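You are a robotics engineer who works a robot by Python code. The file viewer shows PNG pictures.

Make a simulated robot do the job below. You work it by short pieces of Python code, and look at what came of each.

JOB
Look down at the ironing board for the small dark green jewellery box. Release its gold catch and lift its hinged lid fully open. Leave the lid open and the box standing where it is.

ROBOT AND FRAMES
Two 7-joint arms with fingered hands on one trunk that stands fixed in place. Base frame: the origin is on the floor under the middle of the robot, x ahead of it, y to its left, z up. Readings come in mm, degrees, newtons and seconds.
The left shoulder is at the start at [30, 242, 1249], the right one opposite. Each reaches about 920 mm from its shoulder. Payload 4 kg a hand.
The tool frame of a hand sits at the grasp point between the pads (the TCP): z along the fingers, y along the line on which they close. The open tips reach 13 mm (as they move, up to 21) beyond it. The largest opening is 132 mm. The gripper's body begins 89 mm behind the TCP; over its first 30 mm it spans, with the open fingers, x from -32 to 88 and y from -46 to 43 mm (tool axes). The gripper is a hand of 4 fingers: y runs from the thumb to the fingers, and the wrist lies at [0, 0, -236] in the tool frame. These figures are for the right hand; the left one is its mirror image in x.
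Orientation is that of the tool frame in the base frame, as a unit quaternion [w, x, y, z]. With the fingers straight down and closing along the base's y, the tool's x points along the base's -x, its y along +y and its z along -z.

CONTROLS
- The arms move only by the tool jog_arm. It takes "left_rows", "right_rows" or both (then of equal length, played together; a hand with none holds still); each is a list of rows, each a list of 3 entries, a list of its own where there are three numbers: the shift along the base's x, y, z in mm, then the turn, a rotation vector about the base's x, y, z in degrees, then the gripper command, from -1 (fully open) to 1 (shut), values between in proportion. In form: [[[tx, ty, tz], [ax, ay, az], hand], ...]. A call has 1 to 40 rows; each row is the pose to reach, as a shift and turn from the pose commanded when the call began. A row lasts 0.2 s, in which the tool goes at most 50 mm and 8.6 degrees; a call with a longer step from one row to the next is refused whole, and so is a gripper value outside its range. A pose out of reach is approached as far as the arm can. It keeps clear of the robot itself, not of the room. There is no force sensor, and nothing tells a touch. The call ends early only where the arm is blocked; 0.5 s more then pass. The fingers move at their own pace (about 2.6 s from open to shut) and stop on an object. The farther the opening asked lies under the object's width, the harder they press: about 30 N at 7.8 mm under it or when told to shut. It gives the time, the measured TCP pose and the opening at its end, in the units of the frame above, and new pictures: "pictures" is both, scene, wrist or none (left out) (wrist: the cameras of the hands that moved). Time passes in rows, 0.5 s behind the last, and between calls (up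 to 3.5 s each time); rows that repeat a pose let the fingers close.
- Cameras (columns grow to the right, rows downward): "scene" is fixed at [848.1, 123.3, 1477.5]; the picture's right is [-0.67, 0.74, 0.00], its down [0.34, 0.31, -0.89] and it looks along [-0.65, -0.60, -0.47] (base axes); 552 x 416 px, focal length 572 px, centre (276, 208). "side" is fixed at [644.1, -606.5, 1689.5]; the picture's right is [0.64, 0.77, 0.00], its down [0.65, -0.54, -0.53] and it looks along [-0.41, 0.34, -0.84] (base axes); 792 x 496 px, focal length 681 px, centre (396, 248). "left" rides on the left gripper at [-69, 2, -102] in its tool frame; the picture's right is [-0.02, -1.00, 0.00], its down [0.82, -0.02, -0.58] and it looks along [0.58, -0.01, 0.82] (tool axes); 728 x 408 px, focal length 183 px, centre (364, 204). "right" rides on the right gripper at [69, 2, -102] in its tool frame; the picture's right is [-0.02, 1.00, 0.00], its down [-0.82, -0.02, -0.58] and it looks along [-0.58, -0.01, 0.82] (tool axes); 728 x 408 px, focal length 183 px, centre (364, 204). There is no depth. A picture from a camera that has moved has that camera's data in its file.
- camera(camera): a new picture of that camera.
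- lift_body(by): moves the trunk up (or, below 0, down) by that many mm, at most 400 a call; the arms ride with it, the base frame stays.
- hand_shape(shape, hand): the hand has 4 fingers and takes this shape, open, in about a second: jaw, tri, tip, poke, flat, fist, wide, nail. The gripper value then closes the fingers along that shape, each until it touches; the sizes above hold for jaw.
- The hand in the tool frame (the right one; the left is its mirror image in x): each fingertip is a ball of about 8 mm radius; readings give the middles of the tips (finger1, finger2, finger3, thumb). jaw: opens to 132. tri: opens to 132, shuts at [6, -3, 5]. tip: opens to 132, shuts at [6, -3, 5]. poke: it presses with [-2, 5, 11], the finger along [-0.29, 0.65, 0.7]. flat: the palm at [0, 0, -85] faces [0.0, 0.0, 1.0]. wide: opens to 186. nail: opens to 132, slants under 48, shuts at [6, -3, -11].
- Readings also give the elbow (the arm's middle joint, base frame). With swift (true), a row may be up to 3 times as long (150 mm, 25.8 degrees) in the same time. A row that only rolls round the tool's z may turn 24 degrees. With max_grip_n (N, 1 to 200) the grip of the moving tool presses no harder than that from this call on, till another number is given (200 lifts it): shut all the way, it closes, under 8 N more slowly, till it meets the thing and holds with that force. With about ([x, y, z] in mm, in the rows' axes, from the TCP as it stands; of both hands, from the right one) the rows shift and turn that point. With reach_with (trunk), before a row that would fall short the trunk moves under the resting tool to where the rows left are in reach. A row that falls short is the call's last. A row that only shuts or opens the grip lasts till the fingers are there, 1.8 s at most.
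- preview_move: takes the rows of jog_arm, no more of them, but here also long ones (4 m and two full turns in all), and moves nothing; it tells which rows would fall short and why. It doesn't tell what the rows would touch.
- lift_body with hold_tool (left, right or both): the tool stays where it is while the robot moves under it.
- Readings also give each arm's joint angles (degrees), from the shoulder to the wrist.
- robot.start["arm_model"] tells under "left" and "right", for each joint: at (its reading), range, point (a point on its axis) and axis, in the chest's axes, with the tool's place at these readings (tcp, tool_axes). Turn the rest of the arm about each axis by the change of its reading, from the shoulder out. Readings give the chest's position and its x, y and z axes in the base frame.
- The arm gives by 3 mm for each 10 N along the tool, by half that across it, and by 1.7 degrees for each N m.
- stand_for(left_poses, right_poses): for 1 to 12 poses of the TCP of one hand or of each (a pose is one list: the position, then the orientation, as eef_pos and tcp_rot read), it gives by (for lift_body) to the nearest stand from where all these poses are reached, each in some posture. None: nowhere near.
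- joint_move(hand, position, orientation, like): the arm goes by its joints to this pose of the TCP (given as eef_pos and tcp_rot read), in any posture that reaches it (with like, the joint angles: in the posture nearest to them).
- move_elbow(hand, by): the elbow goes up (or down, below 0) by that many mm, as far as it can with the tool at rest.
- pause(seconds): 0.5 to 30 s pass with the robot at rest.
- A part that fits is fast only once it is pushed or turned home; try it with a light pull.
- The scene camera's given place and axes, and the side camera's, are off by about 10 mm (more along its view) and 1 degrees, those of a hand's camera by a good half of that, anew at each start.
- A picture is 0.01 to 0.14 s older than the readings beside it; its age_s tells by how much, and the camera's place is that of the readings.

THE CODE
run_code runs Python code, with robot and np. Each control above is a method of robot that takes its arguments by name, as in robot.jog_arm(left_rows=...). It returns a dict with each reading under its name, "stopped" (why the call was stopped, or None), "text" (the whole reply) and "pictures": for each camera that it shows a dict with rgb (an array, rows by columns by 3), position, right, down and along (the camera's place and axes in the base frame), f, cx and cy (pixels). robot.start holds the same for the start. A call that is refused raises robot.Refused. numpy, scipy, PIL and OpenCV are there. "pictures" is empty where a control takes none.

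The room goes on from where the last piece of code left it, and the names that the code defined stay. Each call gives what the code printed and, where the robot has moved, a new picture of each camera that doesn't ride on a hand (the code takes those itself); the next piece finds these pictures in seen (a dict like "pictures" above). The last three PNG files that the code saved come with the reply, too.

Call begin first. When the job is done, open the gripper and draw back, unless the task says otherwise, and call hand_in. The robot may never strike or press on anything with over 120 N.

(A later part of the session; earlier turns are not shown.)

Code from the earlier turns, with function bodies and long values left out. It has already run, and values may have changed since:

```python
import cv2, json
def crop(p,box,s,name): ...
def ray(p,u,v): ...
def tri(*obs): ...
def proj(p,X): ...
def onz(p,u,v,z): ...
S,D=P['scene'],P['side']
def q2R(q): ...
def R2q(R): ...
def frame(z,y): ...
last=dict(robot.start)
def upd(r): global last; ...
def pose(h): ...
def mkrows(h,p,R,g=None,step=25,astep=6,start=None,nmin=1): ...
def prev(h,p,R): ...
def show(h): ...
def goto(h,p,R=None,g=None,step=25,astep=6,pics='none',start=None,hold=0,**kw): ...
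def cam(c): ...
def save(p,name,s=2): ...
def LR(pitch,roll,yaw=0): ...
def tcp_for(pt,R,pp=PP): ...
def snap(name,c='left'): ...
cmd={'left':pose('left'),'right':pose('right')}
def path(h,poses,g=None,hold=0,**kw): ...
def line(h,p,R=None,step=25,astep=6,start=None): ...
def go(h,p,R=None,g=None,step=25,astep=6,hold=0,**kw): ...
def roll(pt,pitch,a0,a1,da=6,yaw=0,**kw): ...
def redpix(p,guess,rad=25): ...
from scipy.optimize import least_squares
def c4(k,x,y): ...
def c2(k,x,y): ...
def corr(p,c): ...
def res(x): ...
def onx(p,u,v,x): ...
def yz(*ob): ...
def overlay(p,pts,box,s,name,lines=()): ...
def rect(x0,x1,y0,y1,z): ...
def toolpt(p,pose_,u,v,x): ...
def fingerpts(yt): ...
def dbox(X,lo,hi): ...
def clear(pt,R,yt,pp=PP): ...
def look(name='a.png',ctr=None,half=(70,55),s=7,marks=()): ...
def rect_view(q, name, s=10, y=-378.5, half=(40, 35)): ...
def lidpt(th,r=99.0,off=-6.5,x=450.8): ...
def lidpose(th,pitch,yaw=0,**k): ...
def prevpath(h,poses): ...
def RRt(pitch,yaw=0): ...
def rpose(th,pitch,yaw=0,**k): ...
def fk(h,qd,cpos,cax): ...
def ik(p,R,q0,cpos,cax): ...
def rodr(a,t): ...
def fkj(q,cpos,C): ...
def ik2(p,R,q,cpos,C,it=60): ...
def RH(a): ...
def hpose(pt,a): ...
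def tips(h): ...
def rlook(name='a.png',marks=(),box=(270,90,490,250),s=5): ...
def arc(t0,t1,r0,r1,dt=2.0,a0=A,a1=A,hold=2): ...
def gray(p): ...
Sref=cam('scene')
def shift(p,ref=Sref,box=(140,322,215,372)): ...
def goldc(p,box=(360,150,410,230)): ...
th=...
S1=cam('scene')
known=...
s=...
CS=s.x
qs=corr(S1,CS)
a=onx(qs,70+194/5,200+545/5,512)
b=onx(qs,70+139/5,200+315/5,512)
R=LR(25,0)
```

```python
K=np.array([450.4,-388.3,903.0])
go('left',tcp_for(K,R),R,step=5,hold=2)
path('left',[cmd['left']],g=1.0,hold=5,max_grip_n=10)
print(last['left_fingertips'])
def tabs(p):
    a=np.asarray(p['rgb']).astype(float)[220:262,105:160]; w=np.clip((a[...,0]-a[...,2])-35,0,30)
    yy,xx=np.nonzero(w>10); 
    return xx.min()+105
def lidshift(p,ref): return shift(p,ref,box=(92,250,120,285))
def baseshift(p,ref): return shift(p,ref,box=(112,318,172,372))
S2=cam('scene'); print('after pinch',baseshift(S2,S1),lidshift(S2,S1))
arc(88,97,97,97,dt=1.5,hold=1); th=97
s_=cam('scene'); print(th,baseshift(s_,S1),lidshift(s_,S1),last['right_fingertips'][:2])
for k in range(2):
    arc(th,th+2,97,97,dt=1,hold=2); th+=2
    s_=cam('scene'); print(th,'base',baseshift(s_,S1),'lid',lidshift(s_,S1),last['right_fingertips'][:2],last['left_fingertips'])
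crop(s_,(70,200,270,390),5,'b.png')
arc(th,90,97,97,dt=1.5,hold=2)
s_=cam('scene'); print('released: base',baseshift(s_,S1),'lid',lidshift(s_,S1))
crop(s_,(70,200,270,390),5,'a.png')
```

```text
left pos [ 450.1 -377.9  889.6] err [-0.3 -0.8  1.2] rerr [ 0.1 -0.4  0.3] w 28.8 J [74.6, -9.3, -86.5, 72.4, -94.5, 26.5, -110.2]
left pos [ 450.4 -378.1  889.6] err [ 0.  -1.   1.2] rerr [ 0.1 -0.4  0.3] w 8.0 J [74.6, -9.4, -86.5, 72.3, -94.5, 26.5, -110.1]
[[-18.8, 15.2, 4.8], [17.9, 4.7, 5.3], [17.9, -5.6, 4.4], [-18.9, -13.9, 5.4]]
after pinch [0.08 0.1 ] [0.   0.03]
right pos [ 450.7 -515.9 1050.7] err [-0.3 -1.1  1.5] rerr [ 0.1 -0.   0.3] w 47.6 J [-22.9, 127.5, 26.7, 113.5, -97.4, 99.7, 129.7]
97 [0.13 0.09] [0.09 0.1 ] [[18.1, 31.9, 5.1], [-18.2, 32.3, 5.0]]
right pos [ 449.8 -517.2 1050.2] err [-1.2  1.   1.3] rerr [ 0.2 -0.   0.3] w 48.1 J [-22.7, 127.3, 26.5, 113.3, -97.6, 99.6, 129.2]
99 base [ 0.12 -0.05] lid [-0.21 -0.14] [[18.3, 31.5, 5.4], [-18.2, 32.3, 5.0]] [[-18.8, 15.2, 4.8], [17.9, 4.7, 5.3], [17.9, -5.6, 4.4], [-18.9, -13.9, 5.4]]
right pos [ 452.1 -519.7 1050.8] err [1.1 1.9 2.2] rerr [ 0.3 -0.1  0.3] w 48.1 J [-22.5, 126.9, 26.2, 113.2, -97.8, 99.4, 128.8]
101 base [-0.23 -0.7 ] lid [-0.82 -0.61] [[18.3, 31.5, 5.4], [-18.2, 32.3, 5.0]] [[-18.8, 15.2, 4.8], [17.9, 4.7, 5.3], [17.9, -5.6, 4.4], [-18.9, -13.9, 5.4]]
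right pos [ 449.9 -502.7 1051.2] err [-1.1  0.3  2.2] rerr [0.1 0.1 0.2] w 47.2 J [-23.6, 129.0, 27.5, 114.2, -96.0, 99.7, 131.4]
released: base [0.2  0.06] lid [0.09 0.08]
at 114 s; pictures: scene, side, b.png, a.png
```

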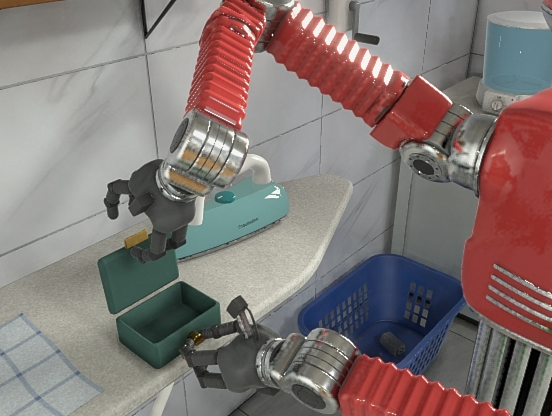

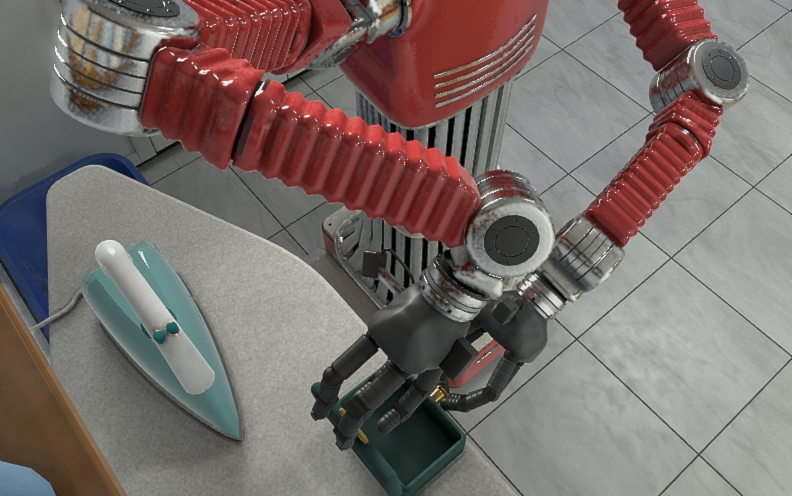

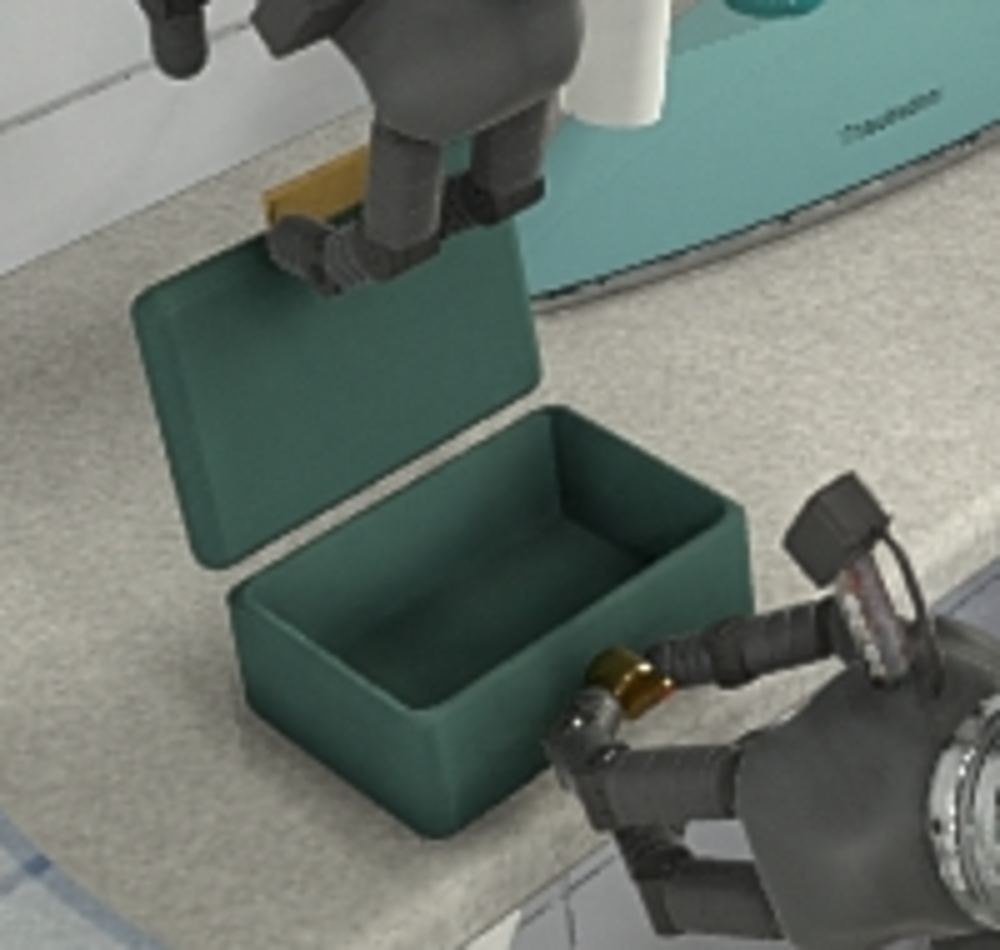

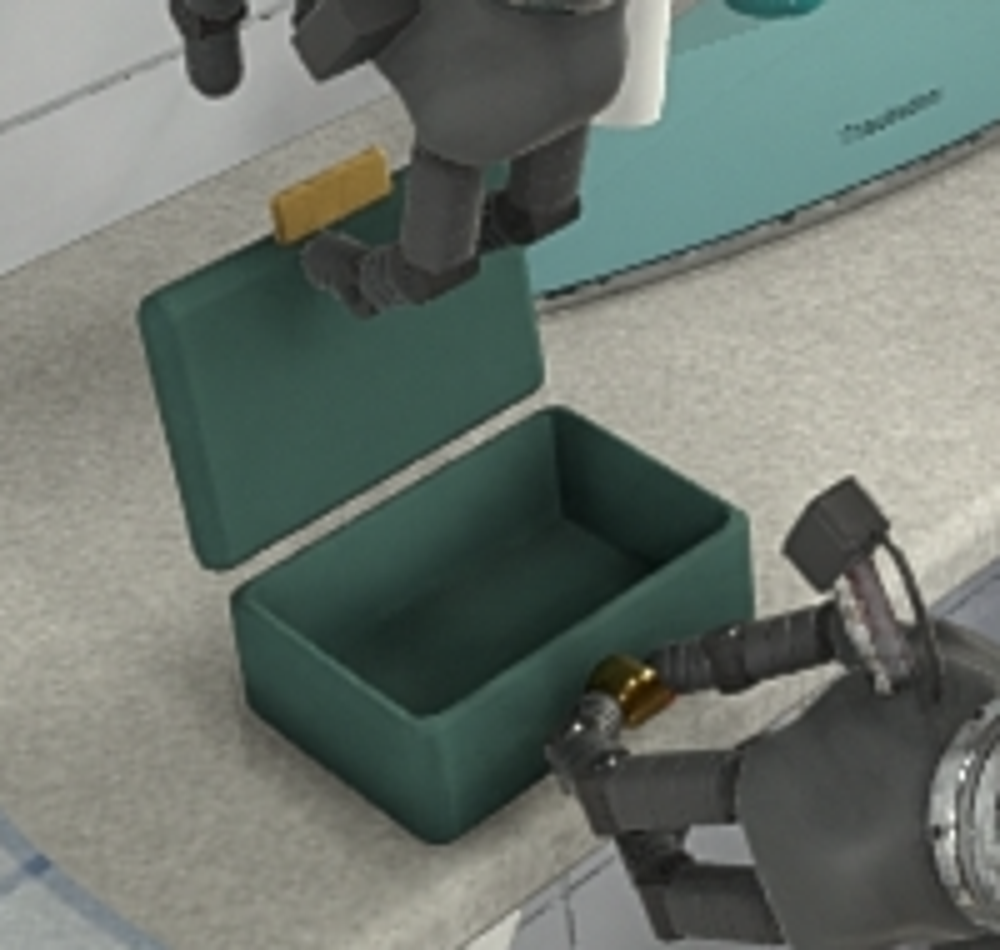

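```python
path('left',[cmd['left']],g=0.55,hold=4)
R=LR(25,0)
go('left',tcp_for(K+[0,40,0],R),R,step=8)
p,Rr=cmd['right']
go('right',p+[0,14,20],step=8)
go('right',p+[-20,30,110],step=20)
go('left',[465,-230,960],LR(10,0),g=-1.0,step=20,hold=2)
go('right',[380,-420,1190],RH(15),g=-1.0,step=20,astep=4,hold=2)
r=upd(robot.pause(seconds=4))
S3=cam('scene'); print('base',baseshift(S3,S1),'lid',lidshift(S3,S1),'base vs start',shift(S3,S,box=(116,335,175,372)))
print('iron',shift(S3,S,box=(170,200,290,262)))
print(last['left_gripper_width'],last['right_gripper_width'])
crop(S3,(70,200,270,390),5,'b.png'); save(cam('left'),'a.png')
```

```text
left pos [ 449.1 -377.3  889.4] err [-1.3 -0.2  1. ] rerr [ 0.1 -0.4  0.1] w 29.7 J [74.6, -9.3, -86.5, 72.4, -94.5, 26.5, -110.1]
left pos [ 448.6 -336.8  889.8] err [-1.8  0.3  1.4] rerr [ 0.1 -0.4  0.1] w 29.7 J [74.9, -2.3, -87.0, 80.8, -96.9, 26.3, -106.8]
right pos [ 450.6 -487.7 1070.2] err [-0.4  1.3  1.2] rerr [0.1 0.1 0.2] w 47.2 J [-22.5, 131.0, 29.2, 113.8, -93.0, 101.2, 131.2]
right pos [ 430.3 -472.4 1160.5] err [-0.7  0.6  1.5] rerr [0.1 0.  0.4] w 47.2 J [-12.1, 134.9, 30.3, 111.2, -85.0, 106.6, 124.3]
left pos [ 464.2 -229.6  961.3] err [-0.8  0.4  1.3] rerr [ 0.2 -0.3 -0.1] w 132.1 J [66.8, 15.7, -74.5, 97.3, -80.5, 24.4, -127.3]
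right pos [ 378.5 -418.8 1189.7] err [-1.5  1.2 -0.3] rerr [-0.3 -0.1  0. ] w 131.9 J [2.4, 130.0, 28.3, 106.6, -58.6, 103.7, 118.5]
base [ 0.12 -0.03] lid [0.06 0.07] base vs start [-0.07  0.02]
iron [ 0.07 -0.01]
132.1 131.9
at 129 s; pictures: scene, side, b.png, a.png
```

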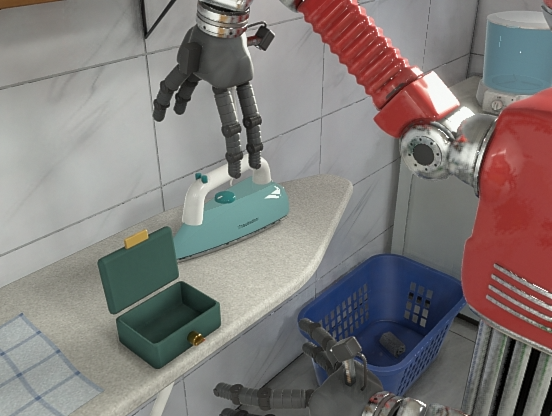

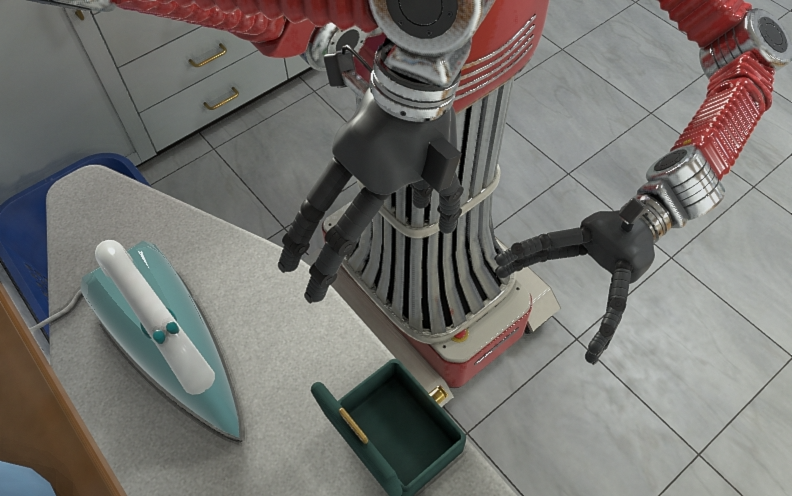

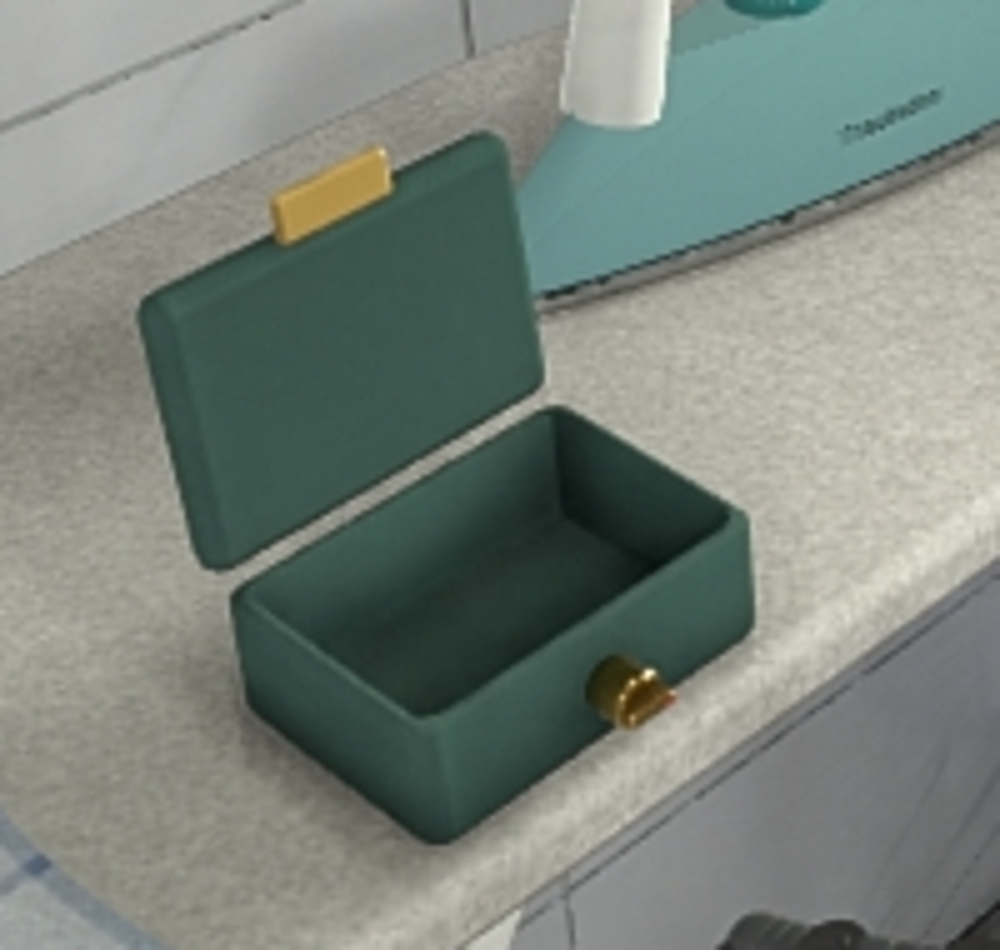

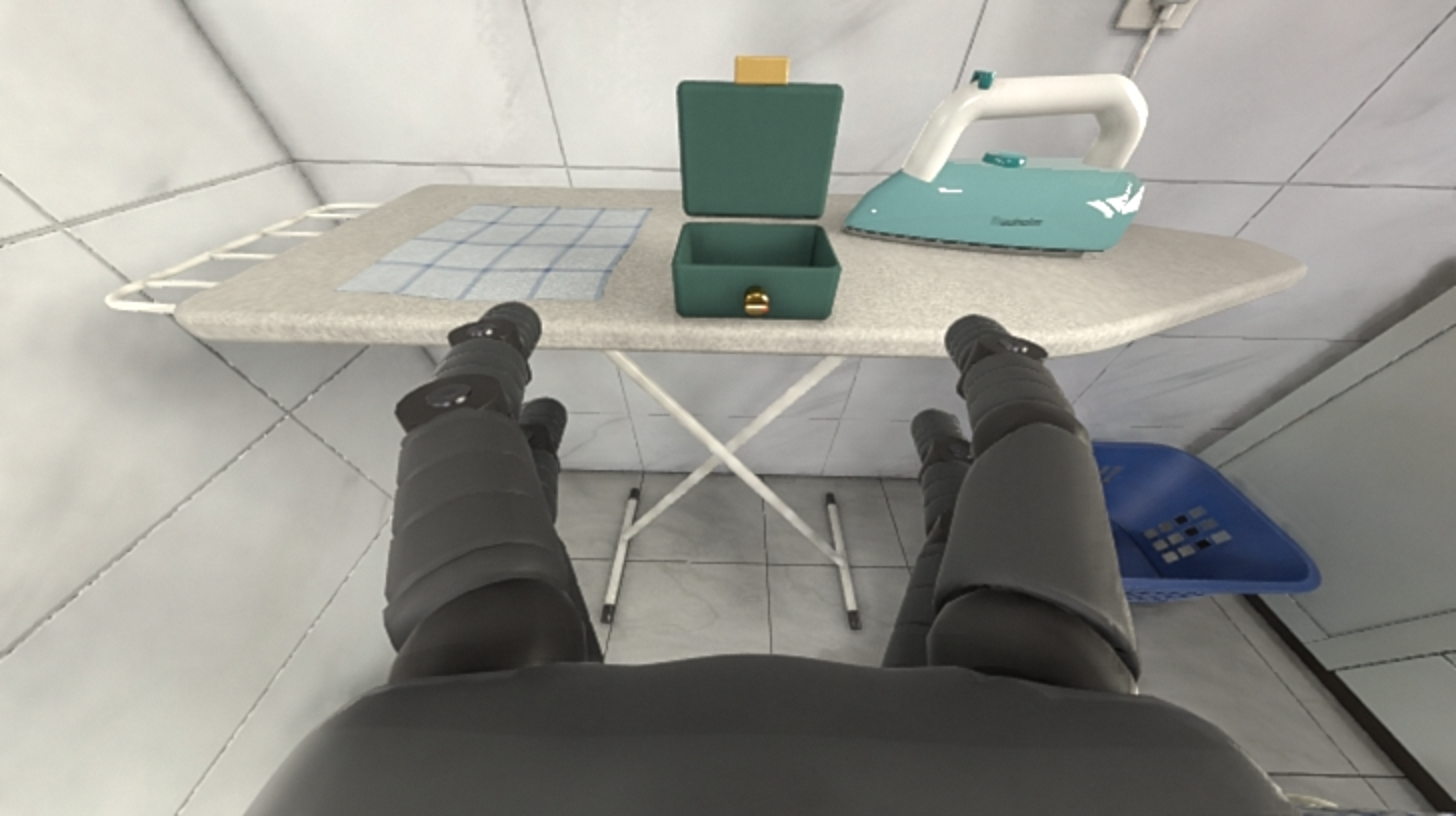

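Request:
hand_in()

```text
Handed in.
```

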